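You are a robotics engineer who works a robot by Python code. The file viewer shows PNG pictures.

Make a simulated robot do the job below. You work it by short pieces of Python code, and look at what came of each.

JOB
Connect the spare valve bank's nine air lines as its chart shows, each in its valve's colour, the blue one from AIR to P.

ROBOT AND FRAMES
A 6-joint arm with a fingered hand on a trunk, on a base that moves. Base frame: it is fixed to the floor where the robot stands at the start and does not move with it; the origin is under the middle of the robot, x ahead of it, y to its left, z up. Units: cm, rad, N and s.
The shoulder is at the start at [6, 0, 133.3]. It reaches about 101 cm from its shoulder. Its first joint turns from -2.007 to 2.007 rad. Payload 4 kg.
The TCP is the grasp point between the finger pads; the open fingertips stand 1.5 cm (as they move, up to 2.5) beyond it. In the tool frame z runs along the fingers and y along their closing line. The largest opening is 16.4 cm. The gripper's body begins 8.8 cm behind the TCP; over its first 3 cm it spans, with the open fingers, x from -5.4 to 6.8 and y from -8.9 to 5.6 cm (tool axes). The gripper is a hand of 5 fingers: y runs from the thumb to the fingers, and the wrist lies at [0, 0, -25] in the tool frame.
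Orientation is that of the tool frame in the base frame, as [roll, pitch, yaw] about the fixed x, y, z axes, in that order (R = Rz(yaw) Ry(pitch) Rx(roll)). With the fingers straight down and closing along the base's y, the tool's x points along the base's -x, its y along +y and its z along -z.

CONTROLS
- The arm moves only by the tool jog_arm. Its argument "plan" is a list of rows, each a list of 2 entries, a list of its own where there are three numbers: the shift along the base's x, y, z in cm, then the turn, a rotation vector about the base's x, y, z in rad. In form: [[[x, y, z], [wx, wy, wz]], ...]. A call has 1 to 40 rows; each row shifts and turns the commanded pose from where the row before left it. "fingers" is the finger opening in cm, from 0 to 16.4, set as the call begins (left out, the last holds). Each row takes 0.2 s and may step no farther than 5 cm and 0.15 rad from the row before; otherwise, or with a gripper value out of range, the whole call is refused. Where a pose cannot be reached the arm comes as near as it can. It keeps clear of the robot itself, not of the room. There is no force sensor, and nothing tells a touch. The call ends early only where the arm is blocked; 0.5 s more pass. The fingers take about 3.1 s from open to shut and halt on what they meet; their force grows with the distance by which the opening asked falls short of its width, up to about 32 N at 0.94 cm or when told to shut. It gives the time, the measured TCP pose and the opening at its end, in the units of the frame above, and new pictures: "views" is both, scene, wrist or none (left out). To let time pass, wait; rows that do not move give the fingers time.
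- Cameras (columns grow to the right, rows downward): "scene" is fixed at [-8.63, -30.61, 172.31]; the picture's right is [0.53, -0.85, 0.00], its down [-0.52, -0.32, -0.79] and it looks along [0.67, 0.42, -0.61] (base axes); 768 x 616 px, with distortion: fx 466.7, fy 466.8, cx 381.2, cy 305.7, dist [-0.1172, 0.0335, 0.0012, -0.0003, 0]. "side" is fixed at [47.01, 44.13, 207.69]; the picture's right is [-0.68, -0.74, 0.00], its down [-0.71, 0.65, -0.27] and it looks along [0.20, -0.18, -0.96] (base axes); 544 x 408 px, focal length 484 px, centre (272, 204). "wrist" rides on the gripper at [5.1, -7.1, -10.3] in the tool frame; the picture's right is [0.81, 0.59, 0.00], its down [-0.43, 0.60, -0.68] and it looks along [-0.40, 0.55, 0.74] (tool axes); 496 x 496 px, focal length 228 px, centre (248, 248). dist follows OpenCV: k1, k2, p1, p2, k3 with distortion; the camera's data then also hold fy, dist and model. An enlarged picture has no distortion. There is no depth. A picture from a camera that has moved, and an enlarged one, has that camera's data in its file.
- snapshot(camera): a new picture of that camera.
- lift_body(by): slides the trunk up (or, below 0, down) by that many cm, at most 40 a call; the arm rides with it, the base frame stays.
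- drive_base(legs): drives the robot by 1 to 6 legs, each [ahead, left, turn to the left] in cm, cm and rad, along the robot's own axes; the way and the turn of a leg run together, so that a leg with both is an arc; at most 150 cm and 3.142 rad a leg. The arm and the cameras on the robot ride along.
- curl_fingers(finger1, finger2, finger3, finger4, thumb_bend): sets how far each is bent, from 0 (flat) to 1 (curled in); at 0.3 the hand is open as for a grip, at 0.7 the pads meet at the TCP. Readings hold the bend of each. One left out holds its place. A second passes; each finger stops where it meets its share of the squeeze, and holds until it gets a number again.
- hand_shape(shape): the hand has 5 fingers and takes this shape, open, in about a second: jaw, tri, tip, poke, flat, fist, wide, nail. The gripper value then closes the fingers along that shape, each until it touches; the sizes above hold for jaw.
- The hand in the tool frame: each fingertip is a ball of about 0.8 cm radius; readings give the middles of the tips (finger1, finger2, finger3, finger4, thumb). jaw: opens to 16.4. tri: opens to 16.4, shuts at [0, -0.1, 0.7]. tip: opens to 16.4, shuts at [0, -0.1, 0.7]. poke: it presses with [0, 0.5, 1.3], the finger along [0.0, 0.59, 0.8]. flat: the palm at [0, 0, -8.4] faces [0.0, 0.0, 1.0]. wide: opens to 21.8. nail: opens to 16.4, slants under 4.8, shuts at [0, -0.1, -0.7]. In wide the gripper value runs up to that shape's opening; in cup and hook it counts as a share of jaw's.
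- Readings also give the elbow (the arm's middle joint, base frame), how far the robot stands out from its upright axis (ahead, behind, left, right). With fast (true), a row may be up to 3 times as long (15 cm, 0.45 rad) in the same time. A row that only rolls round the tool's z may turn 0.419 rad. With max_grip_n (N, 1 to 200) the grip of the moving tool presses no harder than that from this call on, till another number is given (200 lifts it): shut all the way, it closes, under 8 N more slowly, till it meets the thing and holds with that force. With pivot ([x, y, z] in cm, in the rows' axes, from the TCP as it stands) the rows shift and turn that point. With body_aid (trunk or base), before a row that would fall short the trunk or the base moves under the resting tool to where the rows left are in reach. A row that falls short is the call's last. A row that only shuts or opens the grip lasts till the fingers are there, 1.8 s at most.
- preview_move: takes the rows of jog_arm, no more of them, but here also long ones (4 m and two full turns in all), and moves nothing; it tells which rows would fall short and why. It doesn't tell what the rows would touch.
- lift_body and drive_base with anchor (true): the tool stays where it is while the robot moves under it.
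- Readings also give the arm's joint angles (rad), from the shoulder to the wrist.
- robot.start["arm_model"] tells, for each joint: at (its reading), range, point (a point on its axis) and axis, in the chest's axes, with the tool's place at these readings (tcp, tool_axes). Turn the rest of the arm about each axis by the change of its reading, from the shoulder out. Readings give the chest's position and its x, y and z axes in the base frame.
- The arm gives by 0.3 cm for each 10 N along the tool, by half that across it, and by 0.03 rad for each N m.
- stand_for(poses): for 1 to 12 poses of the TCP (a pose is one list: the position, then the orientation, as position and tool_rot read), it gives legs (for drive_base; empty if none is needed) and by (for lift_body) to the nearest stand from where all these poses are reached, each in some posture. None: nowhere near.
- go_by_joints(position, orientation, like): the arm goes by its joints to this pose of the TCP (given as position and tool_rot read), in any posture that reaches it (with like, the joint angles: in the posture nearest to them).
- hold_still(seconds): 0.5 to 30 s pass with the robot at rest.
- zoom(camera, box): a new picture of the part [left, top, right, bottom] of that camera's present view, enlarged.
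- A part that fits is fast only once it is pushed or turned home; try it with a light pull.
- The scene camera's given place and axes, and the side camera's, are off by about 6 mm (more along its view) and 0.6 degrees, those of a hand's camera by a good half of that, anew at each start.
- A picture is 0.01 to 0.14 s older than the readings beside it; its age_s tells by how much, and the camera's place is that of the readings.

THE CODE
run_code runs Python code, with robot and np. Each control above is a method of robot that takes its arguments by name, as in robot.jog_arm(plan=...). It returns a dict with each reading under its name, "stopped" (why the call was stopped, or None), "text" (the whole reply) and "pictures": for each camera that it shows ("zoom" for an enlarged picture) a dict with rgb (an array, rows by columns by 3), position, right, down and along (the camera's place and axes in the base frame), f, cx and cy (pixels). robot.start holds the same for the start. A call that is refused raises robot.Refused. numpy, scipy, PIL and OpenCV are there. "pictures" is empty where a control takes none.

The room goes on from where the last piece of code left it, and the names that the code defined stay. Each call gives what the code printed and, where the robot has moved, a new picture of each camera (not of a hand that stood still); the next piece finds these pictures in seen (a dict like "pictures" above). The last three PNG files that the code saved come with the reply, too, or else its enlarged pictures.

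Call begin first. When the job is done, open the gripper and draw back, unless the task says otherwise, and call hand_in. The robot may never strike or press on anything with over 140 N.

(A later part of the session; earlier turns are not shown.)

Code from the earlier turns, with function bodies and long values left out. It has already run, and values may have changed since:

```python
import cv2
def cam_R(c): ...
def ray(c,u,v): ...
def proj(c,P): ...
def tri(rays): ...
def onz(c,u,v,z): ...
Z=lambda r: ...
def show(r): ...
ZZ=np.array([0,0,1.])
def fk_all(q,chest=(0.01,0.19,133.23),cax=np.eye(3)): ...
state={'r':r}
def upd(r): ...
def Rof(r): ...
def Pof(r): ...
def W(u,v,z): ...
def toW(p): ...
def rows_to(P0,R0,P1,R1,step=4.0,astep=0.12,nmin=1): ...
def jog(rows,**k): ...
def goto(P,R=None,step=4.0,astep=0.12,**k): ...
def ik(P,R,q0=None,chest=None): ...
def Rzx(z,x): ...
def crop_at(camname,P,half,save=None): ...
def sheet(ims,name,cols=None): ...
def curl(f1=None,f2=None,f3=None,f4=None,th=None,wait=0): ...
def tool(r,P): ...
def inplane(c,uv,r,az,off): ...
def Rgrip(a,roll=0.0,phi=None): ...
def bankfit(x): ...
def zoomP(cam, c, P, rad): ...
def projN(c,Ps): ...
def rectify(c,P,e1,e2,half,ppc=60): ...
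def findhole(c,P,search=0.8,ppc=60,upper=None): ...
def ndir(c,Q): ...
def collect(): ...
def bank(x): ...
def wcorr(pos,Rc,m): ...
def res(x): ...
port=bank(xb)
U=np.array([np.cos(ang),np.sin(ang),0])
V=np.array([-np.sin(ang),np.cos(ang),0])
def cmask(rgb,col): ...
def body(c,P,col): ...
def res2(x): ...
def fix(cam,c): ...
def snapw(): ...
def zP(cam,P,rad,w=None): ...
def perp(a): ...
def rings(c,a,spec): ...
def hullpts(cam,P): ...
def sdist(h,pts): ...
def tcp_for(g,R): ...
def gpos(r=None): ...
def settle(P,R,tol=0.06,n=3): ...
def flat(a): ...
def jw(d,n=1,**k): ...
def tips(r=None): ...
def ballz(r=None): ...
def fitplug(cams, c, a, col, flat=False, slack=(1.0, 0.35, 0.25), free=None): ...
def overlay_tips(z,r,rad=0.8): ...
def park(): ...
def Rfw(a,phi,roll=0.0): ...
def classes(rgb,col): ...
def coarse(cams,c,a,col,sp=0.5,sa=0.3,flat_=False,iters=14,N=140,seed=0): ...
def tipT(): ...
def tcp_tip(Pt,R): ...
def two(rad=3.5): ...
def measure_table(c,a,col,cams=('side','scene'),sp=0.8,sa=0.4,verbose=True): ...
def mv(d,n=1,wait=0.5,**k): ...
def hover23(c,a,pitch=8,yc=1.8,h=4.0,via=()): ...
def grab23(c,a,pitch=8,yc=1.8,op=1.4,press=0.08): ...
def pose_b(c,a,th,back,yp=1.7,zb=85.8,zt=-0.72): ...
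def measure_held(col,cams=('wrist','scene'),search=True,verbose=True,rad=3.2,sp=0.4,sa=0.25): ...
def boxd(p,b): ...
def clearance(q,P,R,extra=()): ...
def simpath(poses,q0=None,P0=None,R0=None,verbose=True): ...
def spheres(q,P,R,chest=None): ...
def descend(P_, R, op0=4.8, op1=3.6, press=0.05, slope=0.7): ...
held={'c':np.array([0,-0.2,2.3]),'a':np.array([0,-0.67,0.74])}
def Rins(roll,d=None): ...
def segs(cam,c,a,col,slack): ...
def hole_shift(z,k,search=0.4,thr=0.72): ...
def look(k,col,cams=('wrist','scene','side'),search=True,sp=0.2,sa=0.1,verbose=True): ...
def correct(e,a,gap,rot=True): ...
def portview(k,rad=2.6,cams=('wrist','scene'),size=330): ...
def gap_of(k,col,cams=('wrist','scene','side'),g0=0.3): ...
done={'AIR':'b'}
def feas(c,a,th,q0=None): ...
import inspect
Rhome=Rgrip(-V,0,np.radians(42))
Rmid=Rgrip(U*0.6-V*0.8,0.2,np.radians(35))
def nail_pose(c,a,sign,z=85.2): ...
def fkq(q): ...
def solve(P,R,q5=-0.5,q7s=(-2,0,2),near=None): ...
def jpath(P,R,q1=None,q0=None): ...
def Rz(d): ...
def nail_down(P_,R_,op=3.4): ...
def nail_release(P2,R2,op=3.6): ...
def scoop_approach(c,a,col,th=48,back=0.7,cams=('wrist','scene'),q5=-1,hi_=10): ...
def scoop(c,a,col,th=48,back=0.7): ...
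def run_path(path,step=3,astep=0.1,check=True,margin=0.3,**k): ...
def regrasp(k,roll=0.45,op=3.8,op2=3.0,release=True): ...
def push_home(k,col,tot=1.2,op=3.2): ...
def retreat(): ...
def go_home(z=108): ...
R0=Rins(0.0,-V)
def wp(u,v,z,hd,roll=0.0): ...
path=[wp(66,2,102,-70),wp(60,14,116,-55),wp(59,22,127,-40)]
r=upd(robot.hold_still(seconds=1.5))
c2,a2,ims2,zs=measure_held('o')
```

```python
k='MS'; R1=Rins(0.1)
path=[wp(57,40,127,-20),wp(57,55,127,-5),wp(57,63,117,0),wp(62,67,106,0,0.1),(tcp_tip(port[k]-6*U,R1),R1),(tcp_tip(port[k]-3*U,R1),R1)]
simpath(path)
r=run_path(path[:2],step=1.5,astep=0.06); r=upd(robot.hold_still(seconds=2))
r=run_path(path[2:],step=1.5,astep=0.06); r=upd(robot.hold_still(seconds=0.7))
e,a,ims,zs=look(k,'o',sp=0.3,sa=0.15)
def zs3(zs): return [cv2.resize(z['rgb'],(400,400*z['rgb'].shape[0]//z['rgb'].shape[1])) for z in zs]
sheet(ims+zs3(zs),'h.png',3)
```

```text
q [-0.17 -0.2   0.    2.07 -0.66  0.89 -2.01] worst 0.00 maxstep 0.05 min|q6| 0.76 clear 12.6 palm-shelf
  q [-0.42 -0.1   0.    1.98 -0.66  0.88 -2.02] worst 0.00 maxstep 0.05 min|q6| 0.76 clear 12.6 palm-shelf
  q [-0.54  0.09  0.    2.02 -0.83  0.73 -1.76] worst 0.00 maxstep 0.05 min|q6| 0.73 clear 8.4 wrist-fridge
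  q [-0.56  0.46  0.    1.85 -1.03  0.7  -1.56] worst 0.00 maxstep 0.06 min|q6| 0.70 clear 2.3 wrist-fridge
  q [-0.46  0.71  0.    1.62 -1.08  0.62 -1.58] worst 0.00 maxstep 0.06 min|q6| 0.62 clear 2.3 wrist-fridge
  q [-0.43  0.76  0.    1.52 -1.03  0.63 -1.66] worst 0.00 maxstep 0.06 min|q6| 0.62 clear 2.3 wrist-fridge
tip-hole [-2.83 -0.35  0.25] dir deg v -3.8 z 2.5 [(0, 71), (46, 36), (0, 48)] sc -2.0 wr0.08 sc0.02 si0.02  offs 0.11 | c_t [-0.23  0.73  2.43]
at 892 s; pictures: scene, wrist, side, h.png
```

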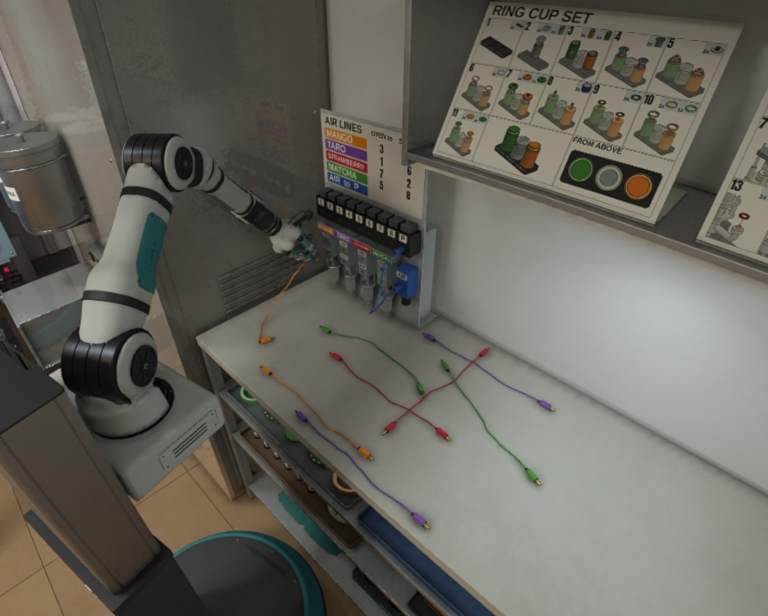

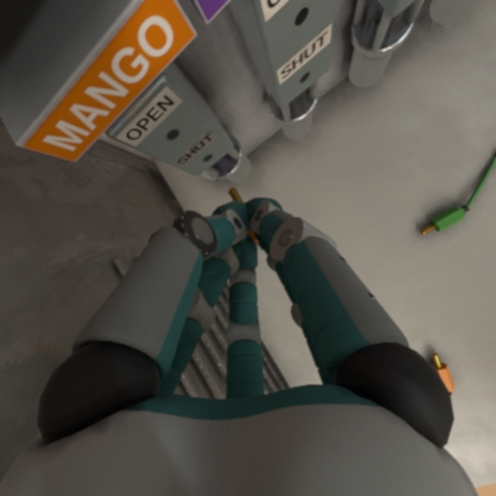

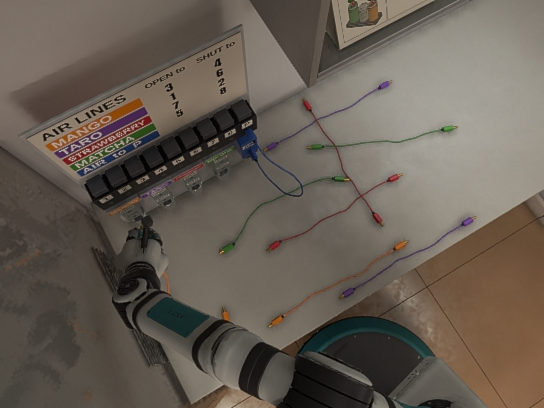

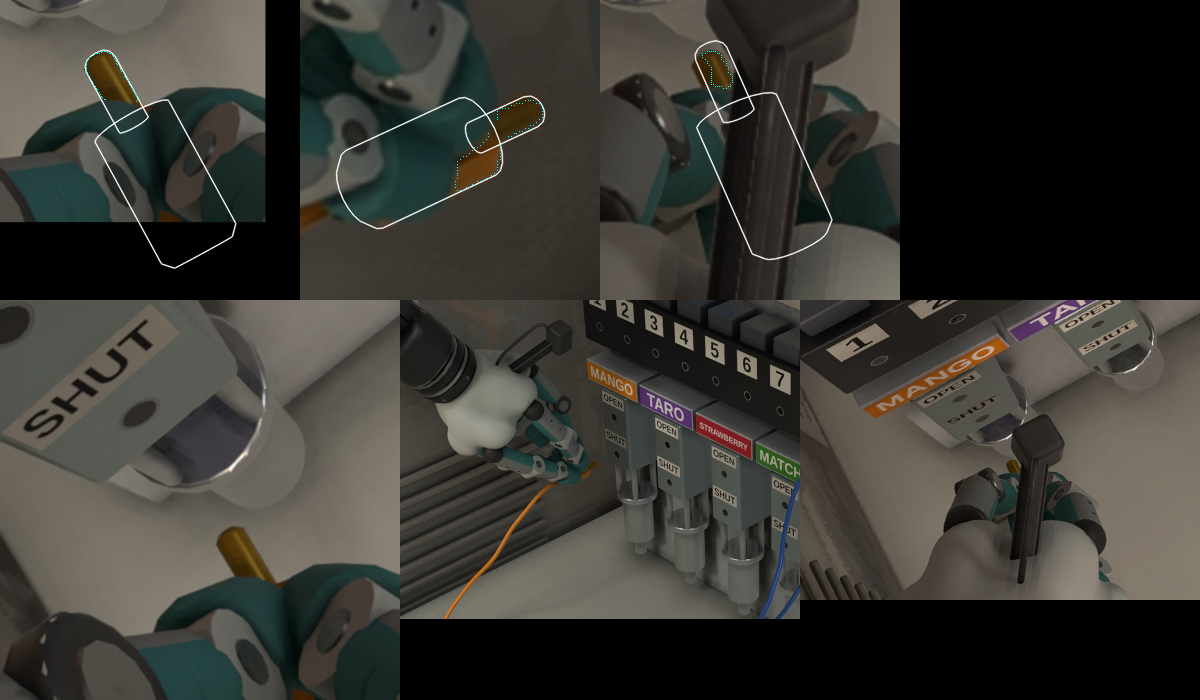

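```python
def align(k,col,e,a,cams=('wrist','scene'),tol=0.06):
    IM=[]
    for gap,rot in [(1.2,True),(0.5,True)]:
        ang=np.degrees(np.arccos(min(1,a@U)))
        correct(e,a,gap,rot and ang>1.5); e,a,ims,zs=look(k,col,cams=cams,search=False); IM+=ims
    for i in range(5):
        if i>0 and np.linalg.norm(e[1:])<tol: break
        mv(W(-0.25-e[0],-e[1],-e[2]),1); e,a,ims,zs=look(k,col,cams=cams,search=False)
    IM+=ims
    return e,a,IM
e,a,ims,zs=look(k,'o',cams=('wrist','scene'),search=False)
e,a,IM=align(k,'o',e,a); print(state['r']['joint angles'])
sheet(IM,'h.png',6)
```

```text
tip-hole [-2.84 -0.29  0.2 ] dir deg v -3.1 z 2.2 [(0, 70), (47, 38)] sc 0.0 wr0.08 sc0.02  offs 0.02 | c_t [-0.26  0.76  2.44]
tip-hole [-1.17  0.05  0.05] dir deg v 0.0 z 1.2 [(0, 70), (42, 35)] sc 0.0 wr0.12 sc0.00  offs 0.01 | c_t [-0.31  0.65  2.48]
tip-hole [-0.56 -0.06  0.09] dir deg v -0.1 z 2.0 [(0, 69), (42, 35)] sc 0.0 wr0.12 sc0.01  offs 0.01 | c_t [-0.23  0.59  2.54]
tip-hole [-0.29  0.02 -0.  ] dir deg v -0.8 z 3.1 [(0, 67), (40, 35)] sc 0.0 wr0.07 sc0.01  offs 0.01 | c_t [-0.21  0.69  2.59]
[-0.377, 0.799, 0.0, 1.443, -0.911, 0.583, -1.866]
at 896 s; pictures: scene, wrist, side, h.png
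```

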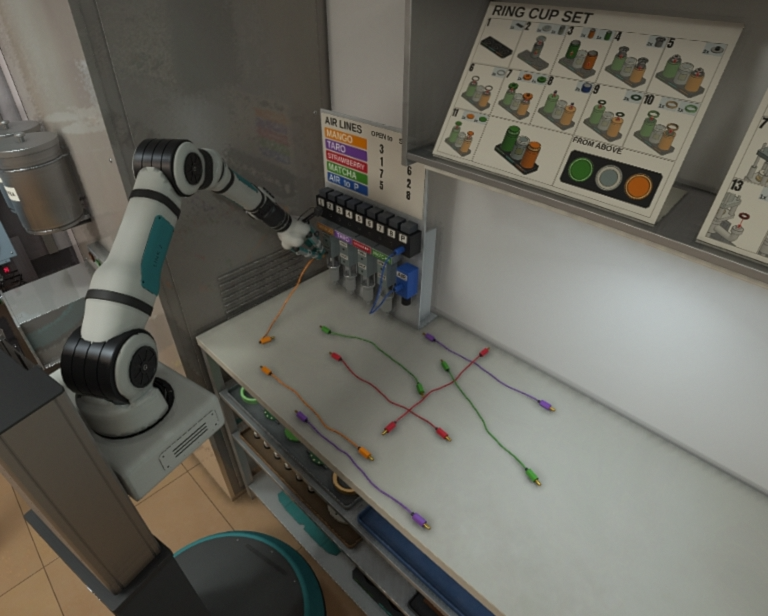

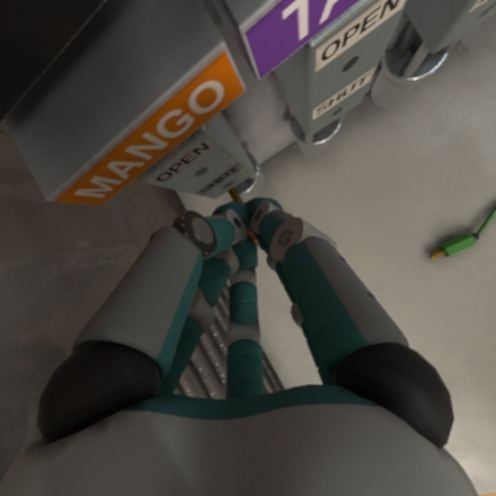

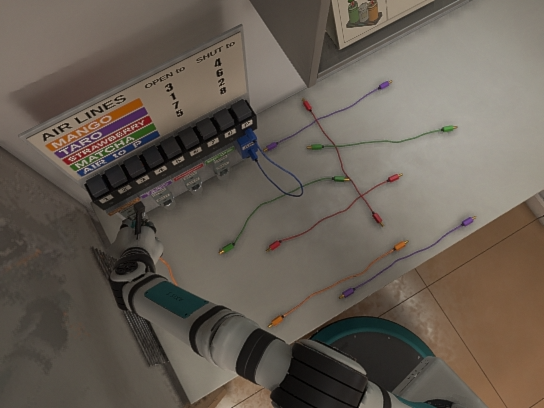

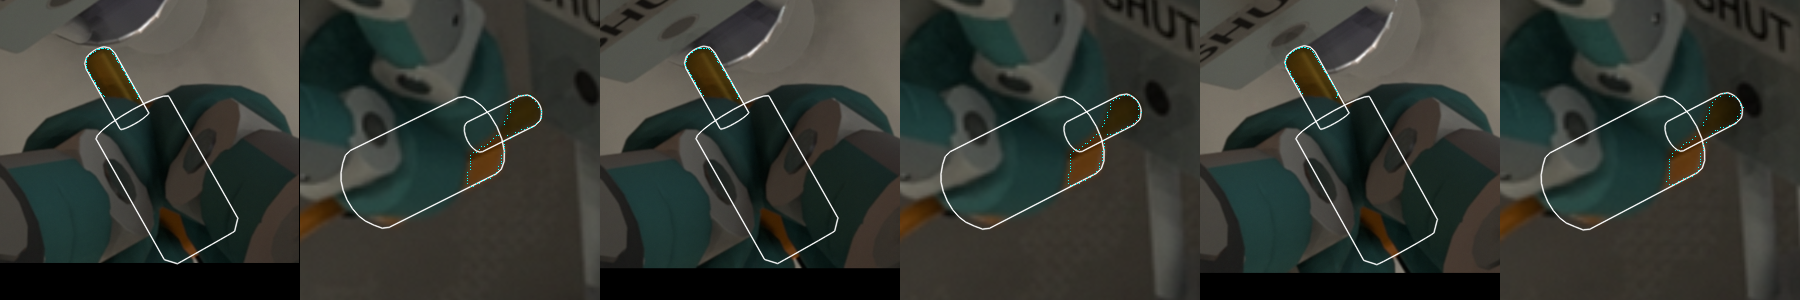

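```python
r=state['r']; print('pitch',np.degrees(np.arccos(Rof(r)[:,2]@U)), 'cam',toW(Pof(r)+Rof(r)@np.array([5.6,-7.8,-11.3])), 'tcp',toW(Pof(r)))
def push_in(k,e,depth=1.0):
    P0=Pof(state['r']); r=mv((0.4-e[0])*U,3); d1=toW(Pof(r)-P0); IM=portview(k)
    r=mv((depth-0.4)*U,3); print('pushed',d1,toW(Pof(r)-P0),'want %.2f'%(depth-e[0]),r['bend']); return IM+portview(k)
IM=push_in(k,e,0.95)
sheet(IM+[zP('scene',port[k]-3*U+6*ZZ,10)['rgb']],'h.png',4)
```

```text
pitch 52.54644205895737 cam [ 71.35  63.36 115.87] tcp [ 72.19  67.14 101.56]
pushed [ 0.63 -0.1  -0.02] [ 1.08 -0.05 -0.17] want 1.24 [0.67, 0.65, 0.65, 0.66, 0.7]
at 899 s; pictures: scene, wrist, side, h.png
```

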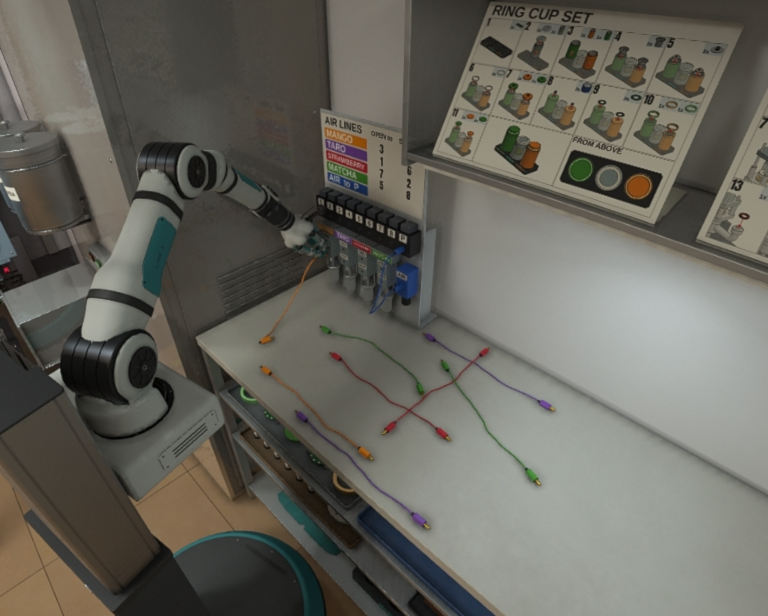

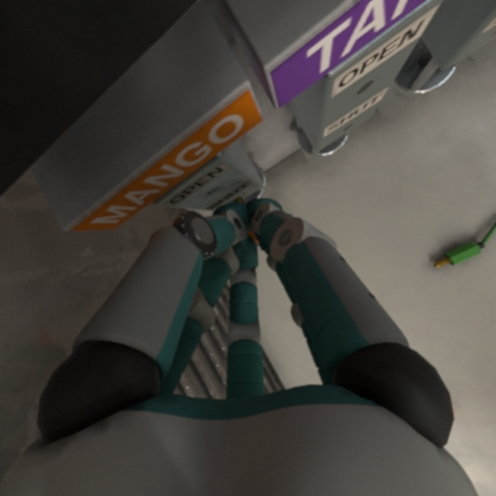

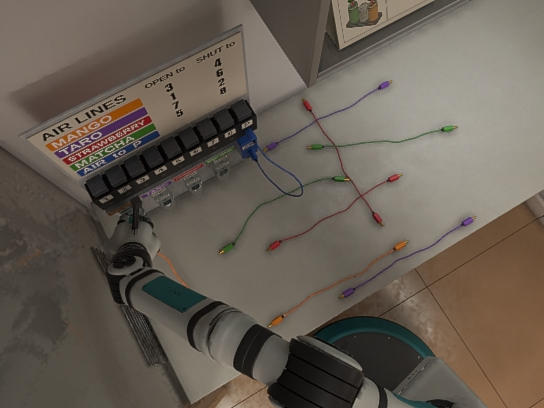

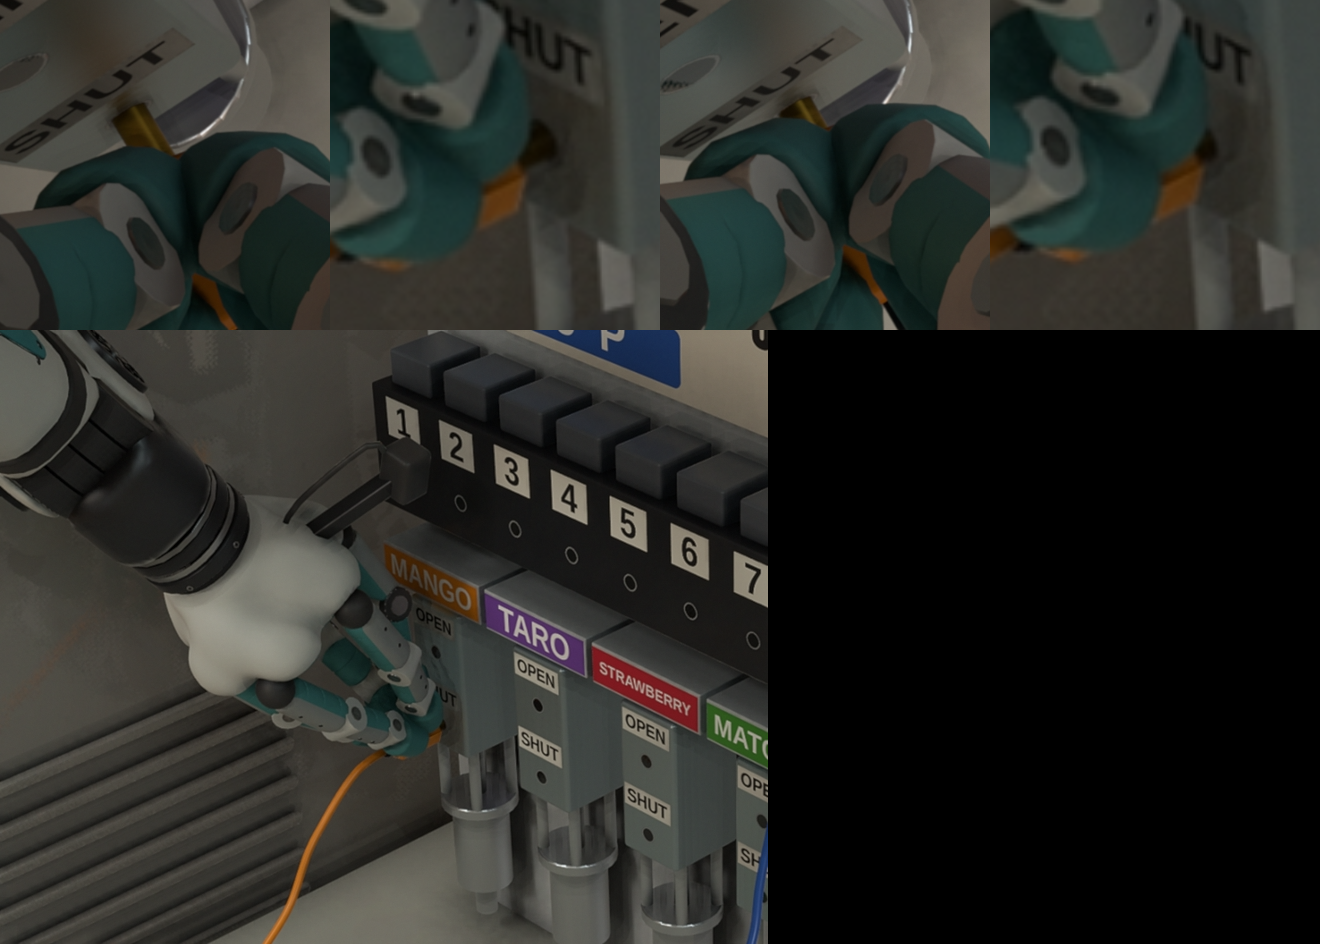

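```python
def regrasp(k,roll=0.45,op=3.8,op2=3.0,release=True):
    if release: r=mv(-0.2*U,1); r=mv(-0.25*U,2,fingers=2.0); r=mv(-0.6*U,2,fingers=op)
    Rr=Rgrip(U,roll,np.radians(25)); Pc=port[k]-(0.4+1.35+0.35)*U-Rr@np.array([0,0,0.7])
    r=run_path([(Pc-0.9*U,Rr)],step=0.4,astep=0.03,margin=-1); r=settle(Pc-0.9*U,Rr,n=1)
    r=mv(Pc-Pof(r),3,fingers=op2); r=settle(Pc,Rr,tol=0.12,n=2)
    state['Pc']=Pc; state['Rr']=Rr; print('regrasp err',toW(Pof(r)-Pc),r['joint angles']); return r
P0=Pof(state['r']); r=mv(0.35*U,2); print(toW(Pof(r)-P0))
r=regrasp(k,roll=0.1)
sheet(portview(k)+gap_of(k,'o'),'h.png',5)
```

```text
[0.27 0.04 0.11]
regrasp err [0.06 0.01 0.02] [-0.407, 0.876, 0.0, 1.655, -2.126, 0.714, -0.677]
at 912 s; pictures: scene, wrist, side, h.png
```

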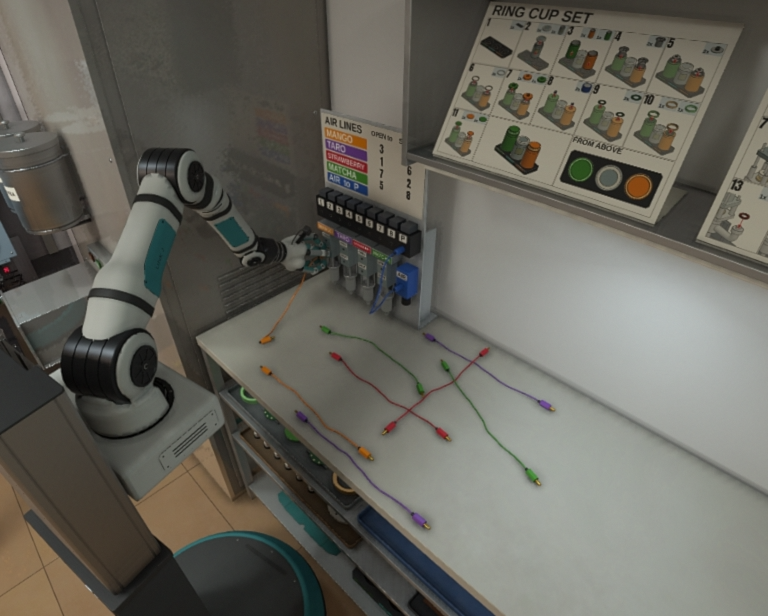

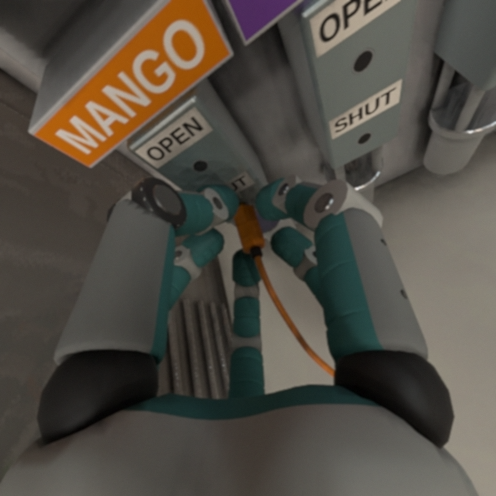

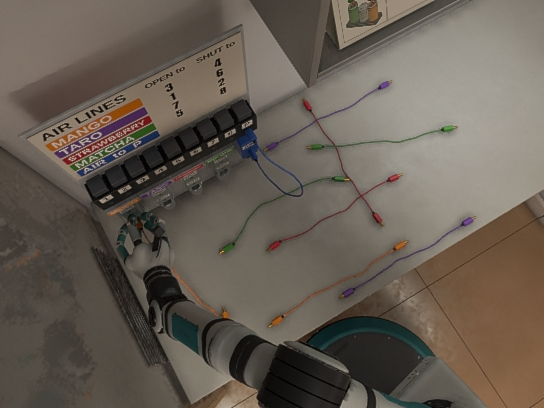

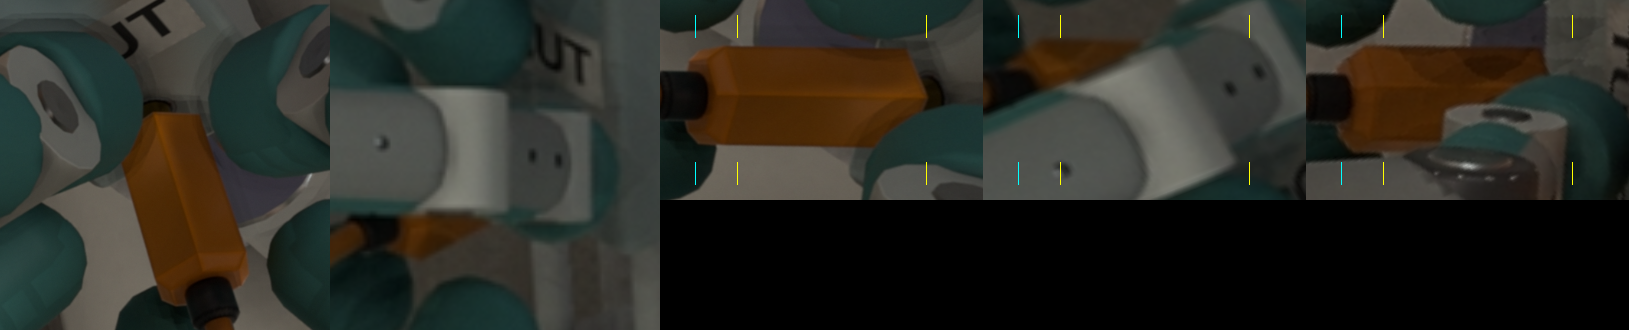

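```python
IM=push_home(k,'o')
sheet(IM,'h.png',3)
```

```text
grip 0.96 [0.68, 0.67, 0.68, 0.69, 0.67] [0.16 0.07 0.23]
[ 0.03  0.02 -0.01] [ 0.05 -0.01 -0.04] [ 0.45 -0.01  0.05] [ 0.49 -0.09 -0.1 ]
relaxed [ 0.44 -0.09 -0.11]
at 922 s; pictures: scene, wrist, side, h.png
```

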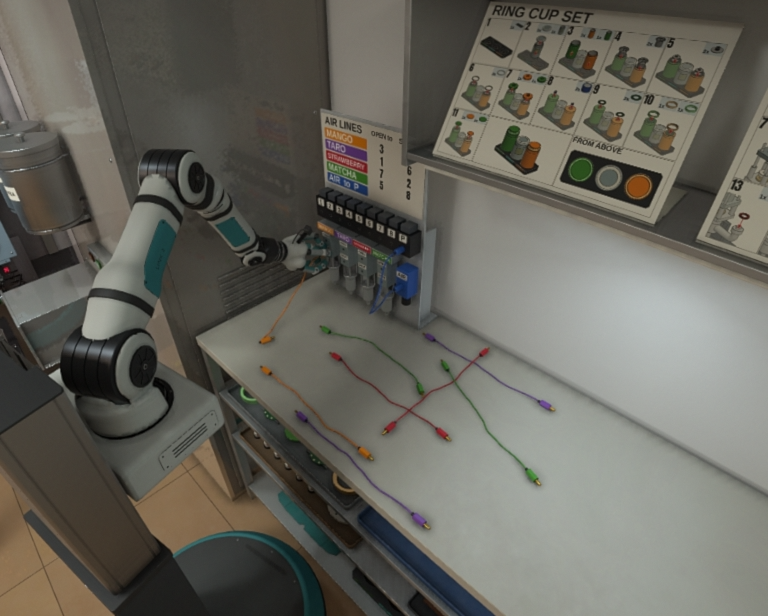

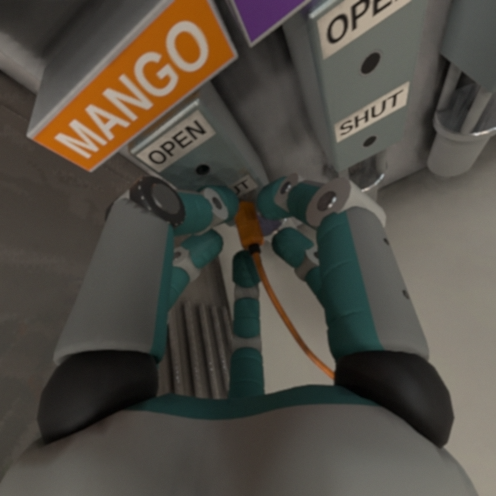

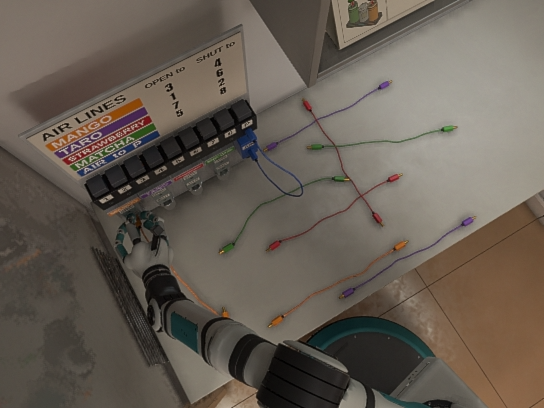

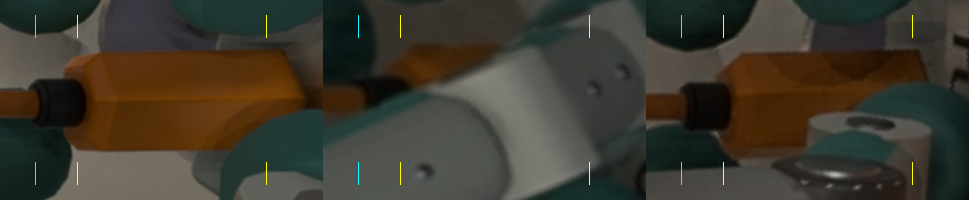

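```python
done[k]='o'
def go_home(z=108,u=52,v=20):
    r=state['r']; p=toW(Pof(r)); R=Rof(r)
    path=[(W(min(p[0],62),min(p[1],58),max(p[2],114)),R),(W(58,min(p[1]-4,40),114),Rmid),(W(u,v,z),Rhome)]
    return run_path(path,step=3,astep=0.07)
r=retreat(); r=go_home(u=46,v=14,z=104)
c,a,ims=measure_table(W(39.9,13.4,0),-V,'o',cams=('wrist','scene'))
c,a,ims=scoop_approach(c,a,'o')
c2,a2,ims2,zs=scoop(c,a,'o')
sheet(ims+ims2+two(),'h.png',4)
```

```text
plug [39.9  13.42 85.72] [ 0.02 -1.   -0.01] [(0, 0), (163, 56)] score 3.4
plug [39.92 13.51 85.69] [ 0.01 -1.    0.01] [(228, 109), (153, 61)] score 9.4
down [-0.02 -0.07  0.37] [3.2  1.02 1.04 3.08 4.46]
w 0.0 [0.64, 0.64, 0.64, 0.65, 0.7]
w 0.0 [0.65, 0.64, 0.64, 0.67, 0.7]
held c [-0.09  0.85  2.48] phi 40.4 yaw 0.5 [(0, 64), (103, 55)] score 3.5 | tip W [40.08  9.52 87.9 ] [-0.   -1.   -0.03]
at 950 s; pictures: scene, wrist, side, h.png
```

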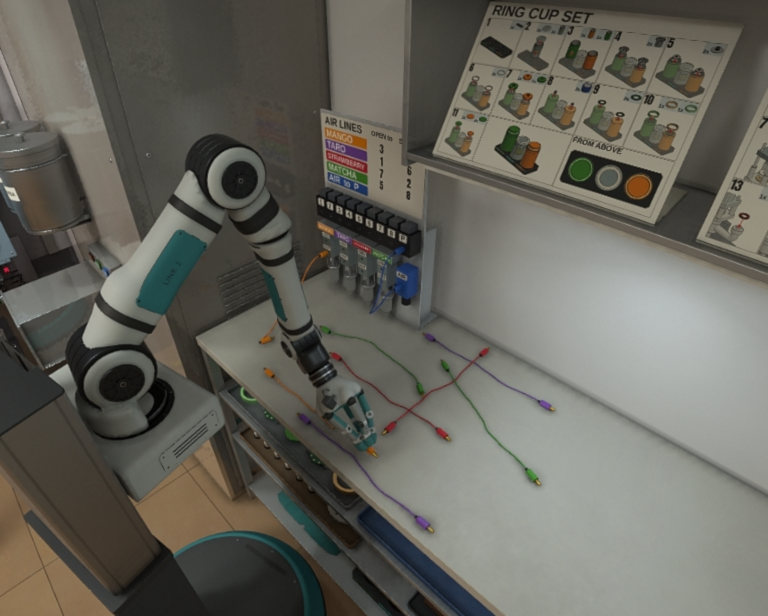

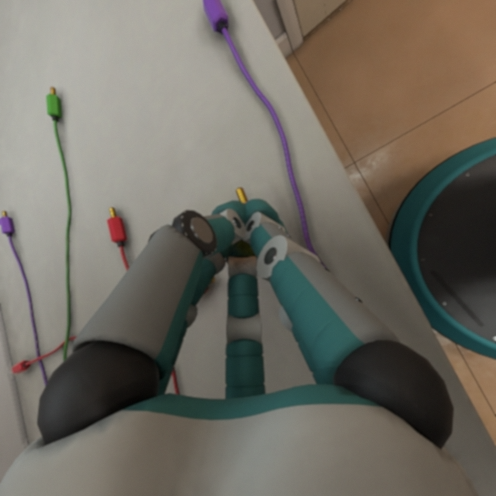

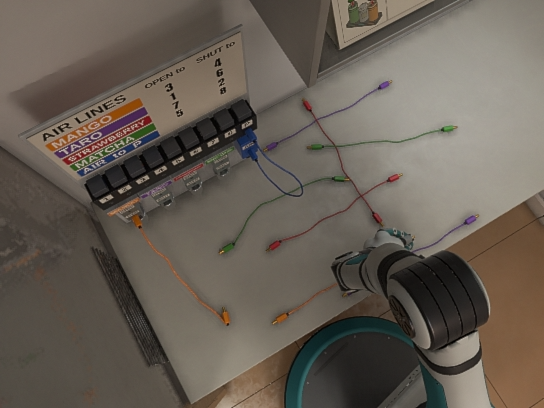

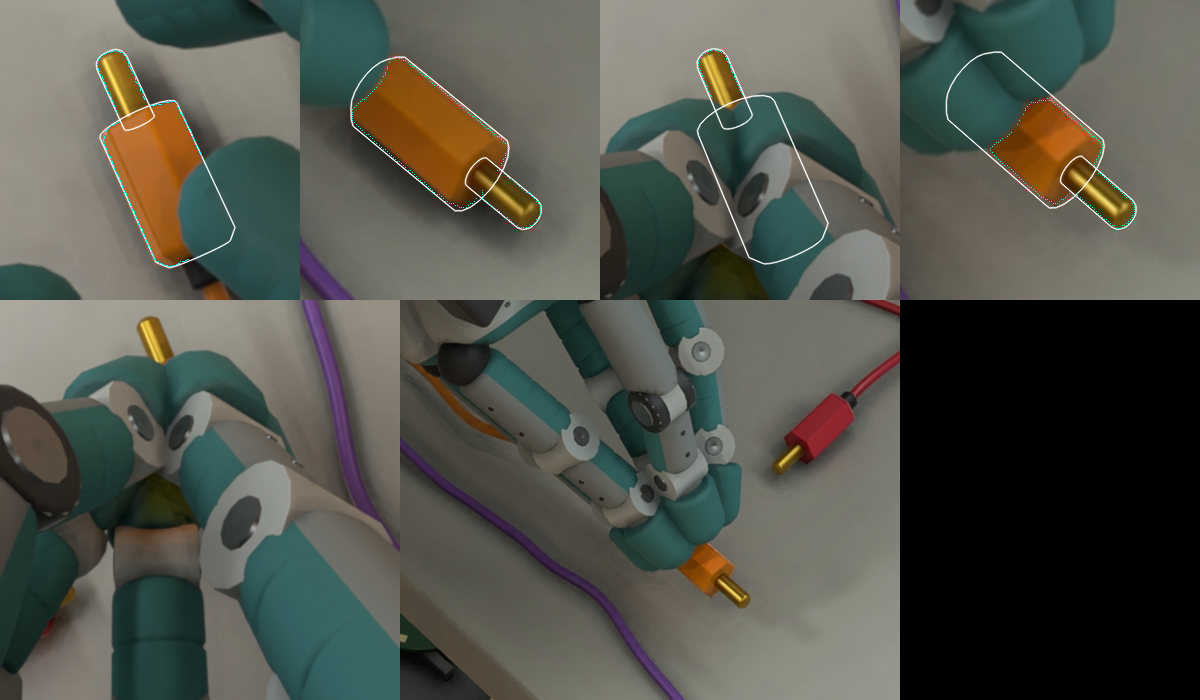

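```python
path=[wp(50,16,97,-80),wp(56,26,110,-55)]
r=run_path(path,step=1.5,astep=0.06); r=upd(robot.hold_still(seconds=0.5)); print(r['bend'])
c2,a2,ims2,zs=measure_held('o')
r=run_path([wp(58,40,126,-20)],step=1.5,astep=0.06); r=upd(robot.hold_still(seconds=1.0)); print(r['bend'])
c2,a2,ims3,zs=measure_held('o')
sheet(ims2+ims3,'h.png')
```

```text
[0.65, 0.64, 0.64, 0.67, 0.7]
held c [-0.12  0.55  2.31] phi 39.5 yaw -0.9 [(0, 65), (133, 70)] score 3.0 | tip W [ 55.91  26.06 110.09] [ 0.59 -0.81 -0.01]
[0.65, 0.64, 0.64, 0.67, 0.7]
held c [-0.24  0.77  2.67] phi 44.5 yaw 2.0 [(0, 67), (125, 69)] score 3.3 | tip W [ 58.01  40.05 125.93] [ 0.92 -0.39  0.08]
at 966 s; pictures: scene, wrist, side, h.png
```

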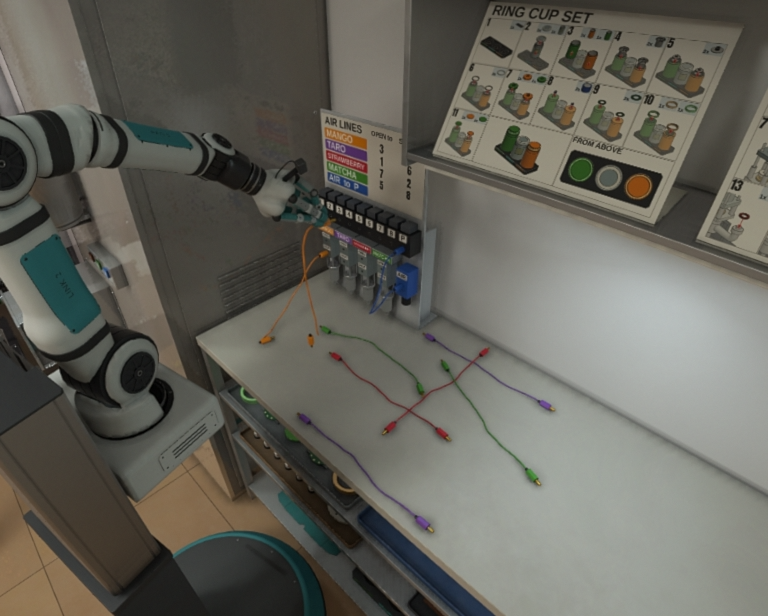

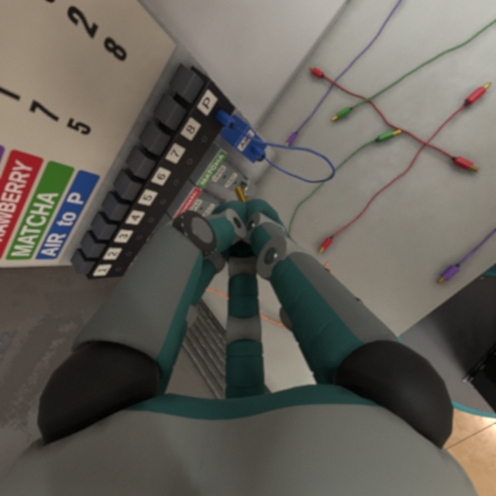

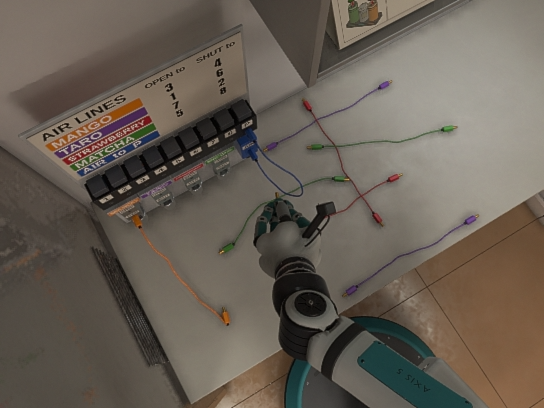

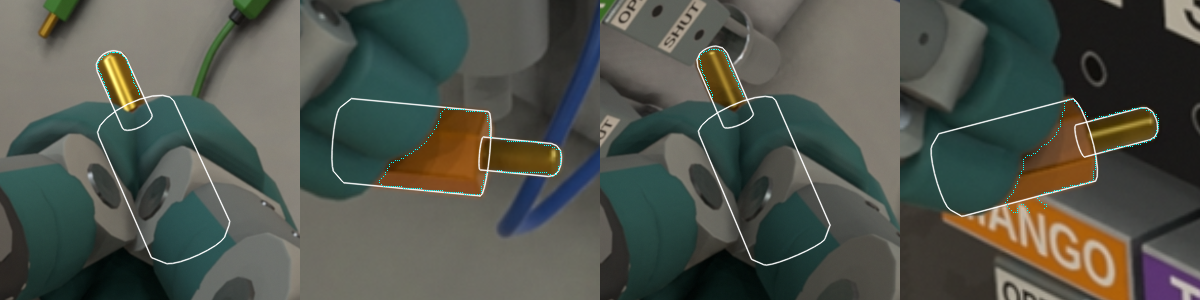

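```python
k='MO'; R1=Rins(0.0)
path=[wp(58,52,127,-5),wp(58,64,127,8),wp(61,66,117,5),wp(66,67,108,0),(tcp_tip(port[k]-6*U,R1),R1),(tcp_tip(port[k]-3*U,R1),R1)]
simpath(path)
r=run_path(path[:2],step=1.5,astep=0.06); r=upd(robot.hold_still(seconds=2))
zt=zP('scene',W(52,62,92),12)
r=run_path(path[2:],step=1.5,astep=0.06); r=upd(robot.hold_still(seconds=0.7))
e,a,ims,zs=look(k,'o',cams=('wrist','scene'),search=False)
e,a,IM=align(k,'o',e,a); print(state['r']['joint angles'])
sheet(ims+IM+[zt['rgb']],'h.png',4)
```

```text
q [-0.31 -0.22  0.    2.13 -0.7   0.64 -2.11] worst 0.00 maxstep 0.08 min|q6| 0.64 clear 17.8 camera-shelf
  q [-0.46 -0.09  0.    2.01 -0.65  0.59 -2.21] worst 0.00 maxstep 0.08 min|q6| 0.59 clear 10.5 palm-fridge
  q [-0.48  0.12  0.    2.03 -0.99  0.47 -1.78] worst 0.00 maxstep 0.09 min|q6| 0.47 clear 7.9 palm-fridge
  q [-0.46  0.4   0.    1.92 -1.29  0.45 -1.4 ] worst 0.00 maxstep 0.09 min|q6| 0.45 clear 5.9 palm-fridge
  q [-0.41  0.56  0.    1.81 -1.41  0.41 -1.31] worst 0.00 maxstep 0.09 min|q6| 0.41 clear 5.9 palm-fridge
  q [-0.38  0.61  0.    1.72 -1.33  0.39 -1.42] worst 0.00 maxstep 0.09 min|q6| 0.39 clear 5.6 tip4-bank
tip-hole [-2.99 -0.29  0.07] dir deg v -1.9 z -2.9 [(0, 69), (44, 33)] sc 0.0 wr0.19 sc0.01  offs 0.02 | c_t [-0.27  0.68  2.74]
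tip-hole [-0.87  0.46 -0.29] dir deg v -5.3 z 0.5 [(0, 66), (42, 30)] sc 0.0 wr0.06 sc0.01  offs 0.00 | c_t [-0.67  0.54  2.97]
tip-hole [-0.49 -0.19  0.23] dir deg v 2.8 z 0.3 [(9, 18), (26, 34)] sc 0.0 wr0.04 sc0.01  offs 0.08 | c_t [-0.52  0.5   2.94]
tip-hole [-0.61 -0.22  0.27] dir deg v -1.3 z 5.6 [(0, 34), (24, 32)] sc 0.0 wr0.06 sc0.01  offs 0.02 | c_t [-0.57  0.58  2.68]
tip-hole [-0.21  0.01 -0.02] dir deg v 4.9 z 0.2 [(0, 81), (26, 33)] sc 0.0 wr0.08 sc0.02  offs 0.03 | c_t [-0.15  0.49  2.55]
[-0.311, 0.632, 0.0, 1.71, -1.599, 0.264, -1.286]
at 994 s; pictures: scene, wrist, side, h.png
```

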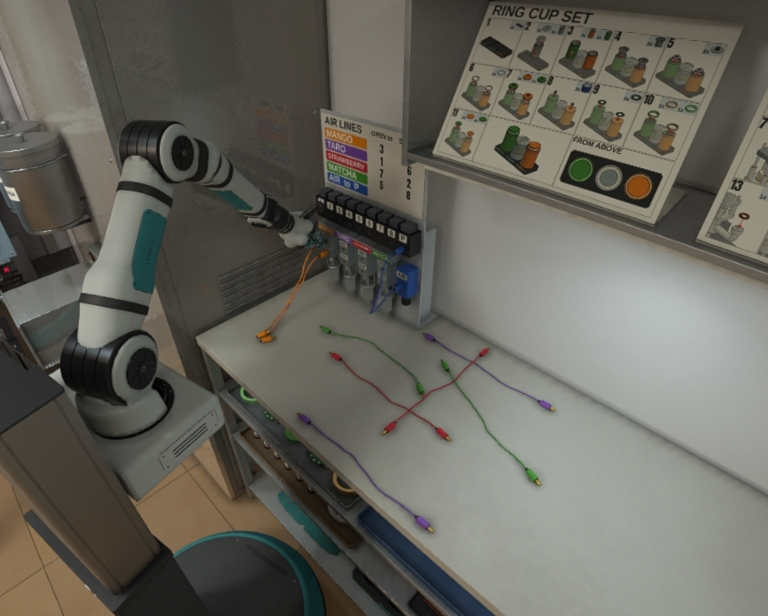

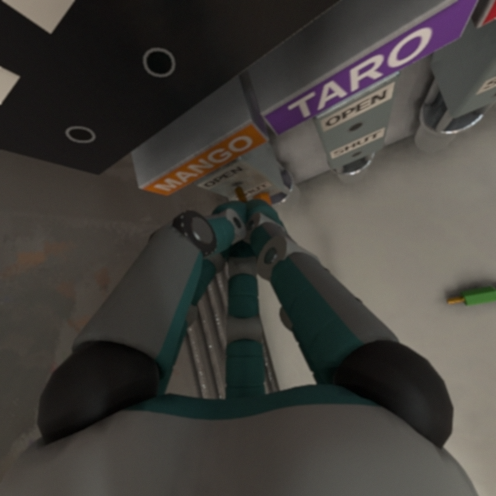

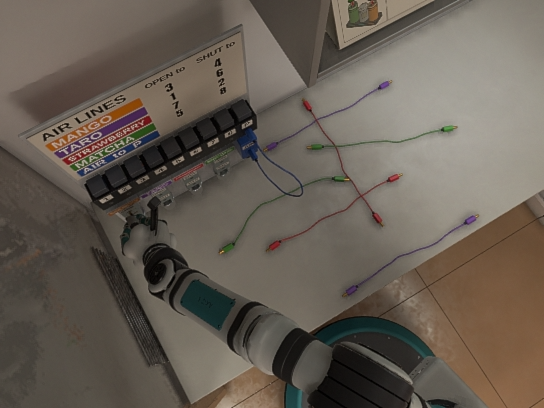

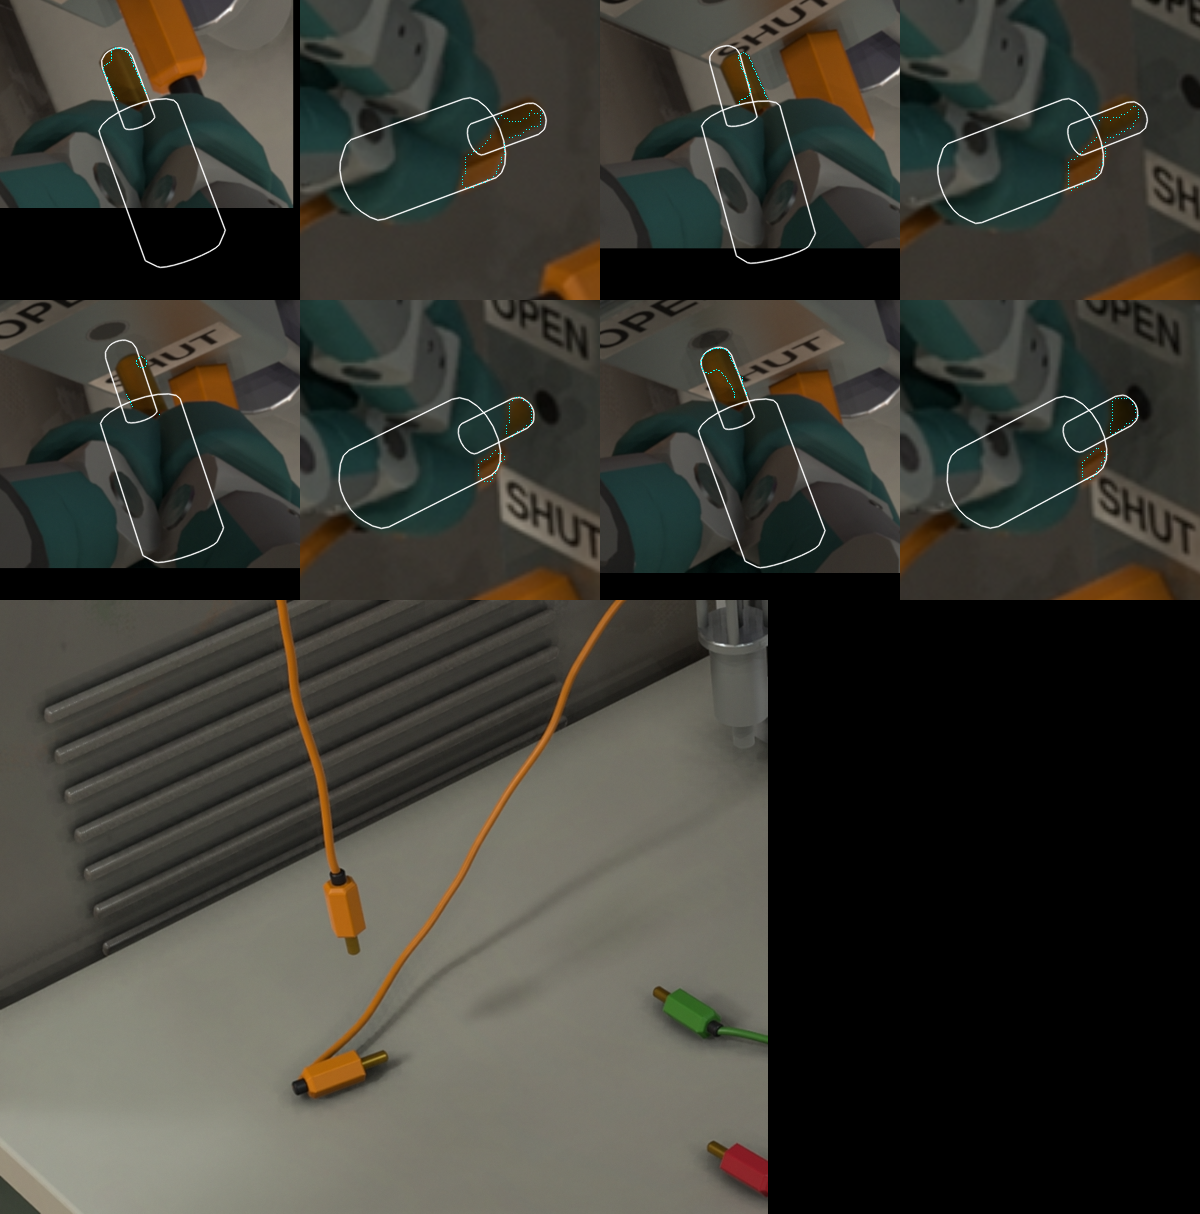

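```python
r=state['r']; R=Rof(r); c=Pof(r)+R@held['c']; a=R@held['a']; w=snapw()
zs=[zP(cam,0.5*(c+1.5*a+port[k]),3.2,w) for cam in ('wrist','scene','side')]
o=[]
for z in zs:
    p=projN(z,c+1.5*a); ppc=z['f']/((c-z['position'])@z['along']); sc_=70/ppc
    im=cv2.warpAffine(z['rgb'],np.array([[sc_,0,175-sc_*p[0]],[0,sc_,175-sc_*p[1]]]),(350,350))
    h=cv2.cvtColor(cv2.GaussianBlur(im,(0,0),1.5),cv2.COLOR_RGB2HSV_FULL).astype(float)
    Hh=h[...,0]*360/256; S=h[...,1]/255
    o+=[np.clip((im/255.)**0.6*255*1.2,0,255).astype(np.uint8),cv2.applyColorMap(np.clip((Hh-20)*8,0,255).astype(np.uint8),cv2.COLORMAP_JET)[...,::-1]*(S>0.38)[...,None].astype(np.uint8),np.repeat((S*255).astype(np.uint8)[...,None],3,2)]
sheet(o,'h.png',3)
```

```text
at 996 s; pictures: h.png
```

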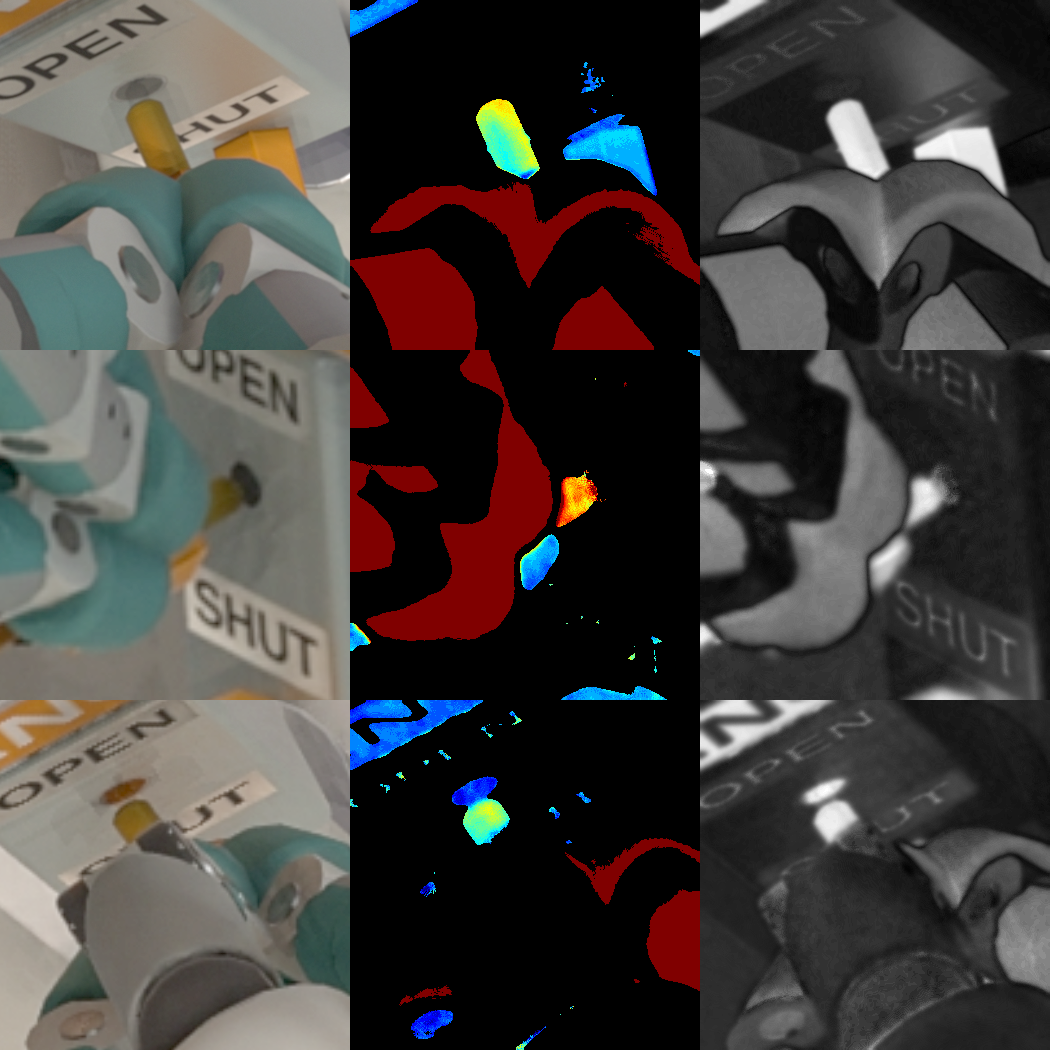

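```python
src=inspect.getsource(segs).replace("(36 if col=='o' else 26)","(state['pinh'] if col=='o' else 26)").replace("(S>0.38)","(S>state['pins'])")
src=src.replace("    out=[]\n","    out=[]\n    if col=='o' and state['pinh']<35: mb=mb&(Hh<state['pinh']+1).astype(np.uint8)\n")
exec(src); segs_src=src
state['pinh']=32; state['pins']=0.55
mv(-0.6*U,2)
held['a']=np.array([0.03,-np.sin(np.radians(44)),np.cos(np.radians(44))]); held['c']=np.array([-0.2,0.65,2.6])
IM=[]
for i in range(2):
    e,a,ims,zs=look(k,'o',cams=('wrist','scene','side'),search=False); IM+=ims
print(held)
sheet(IM,'h.png',3)
```

```text
tip-hole [-0.8   0.07 -0.03] dir deg v 5.5 z 4.1 [(0, 72), (23, 28), (0, 41)] sc 0.0 wr0.11 sc0.01 si0.01  offs 0.04 | c_t [-0.11  0.66  2.67]
tip-hole [-0.81  0.06 -0.01] dir deg v 5.2 z 5.2 [(0, 73), (24, 28), (0, 41)] sc 0.0 wr0.11 sc0.01 si0.01  offs 0.05 | c_t [-0.12  0.68  2.69]
{'c': array([-0.12,  0.68,  2.69]), 'a': array([ 0.06, -0.73,  0.68])}
at 1002 s; pictures: scene, wrist, side, h.png
```

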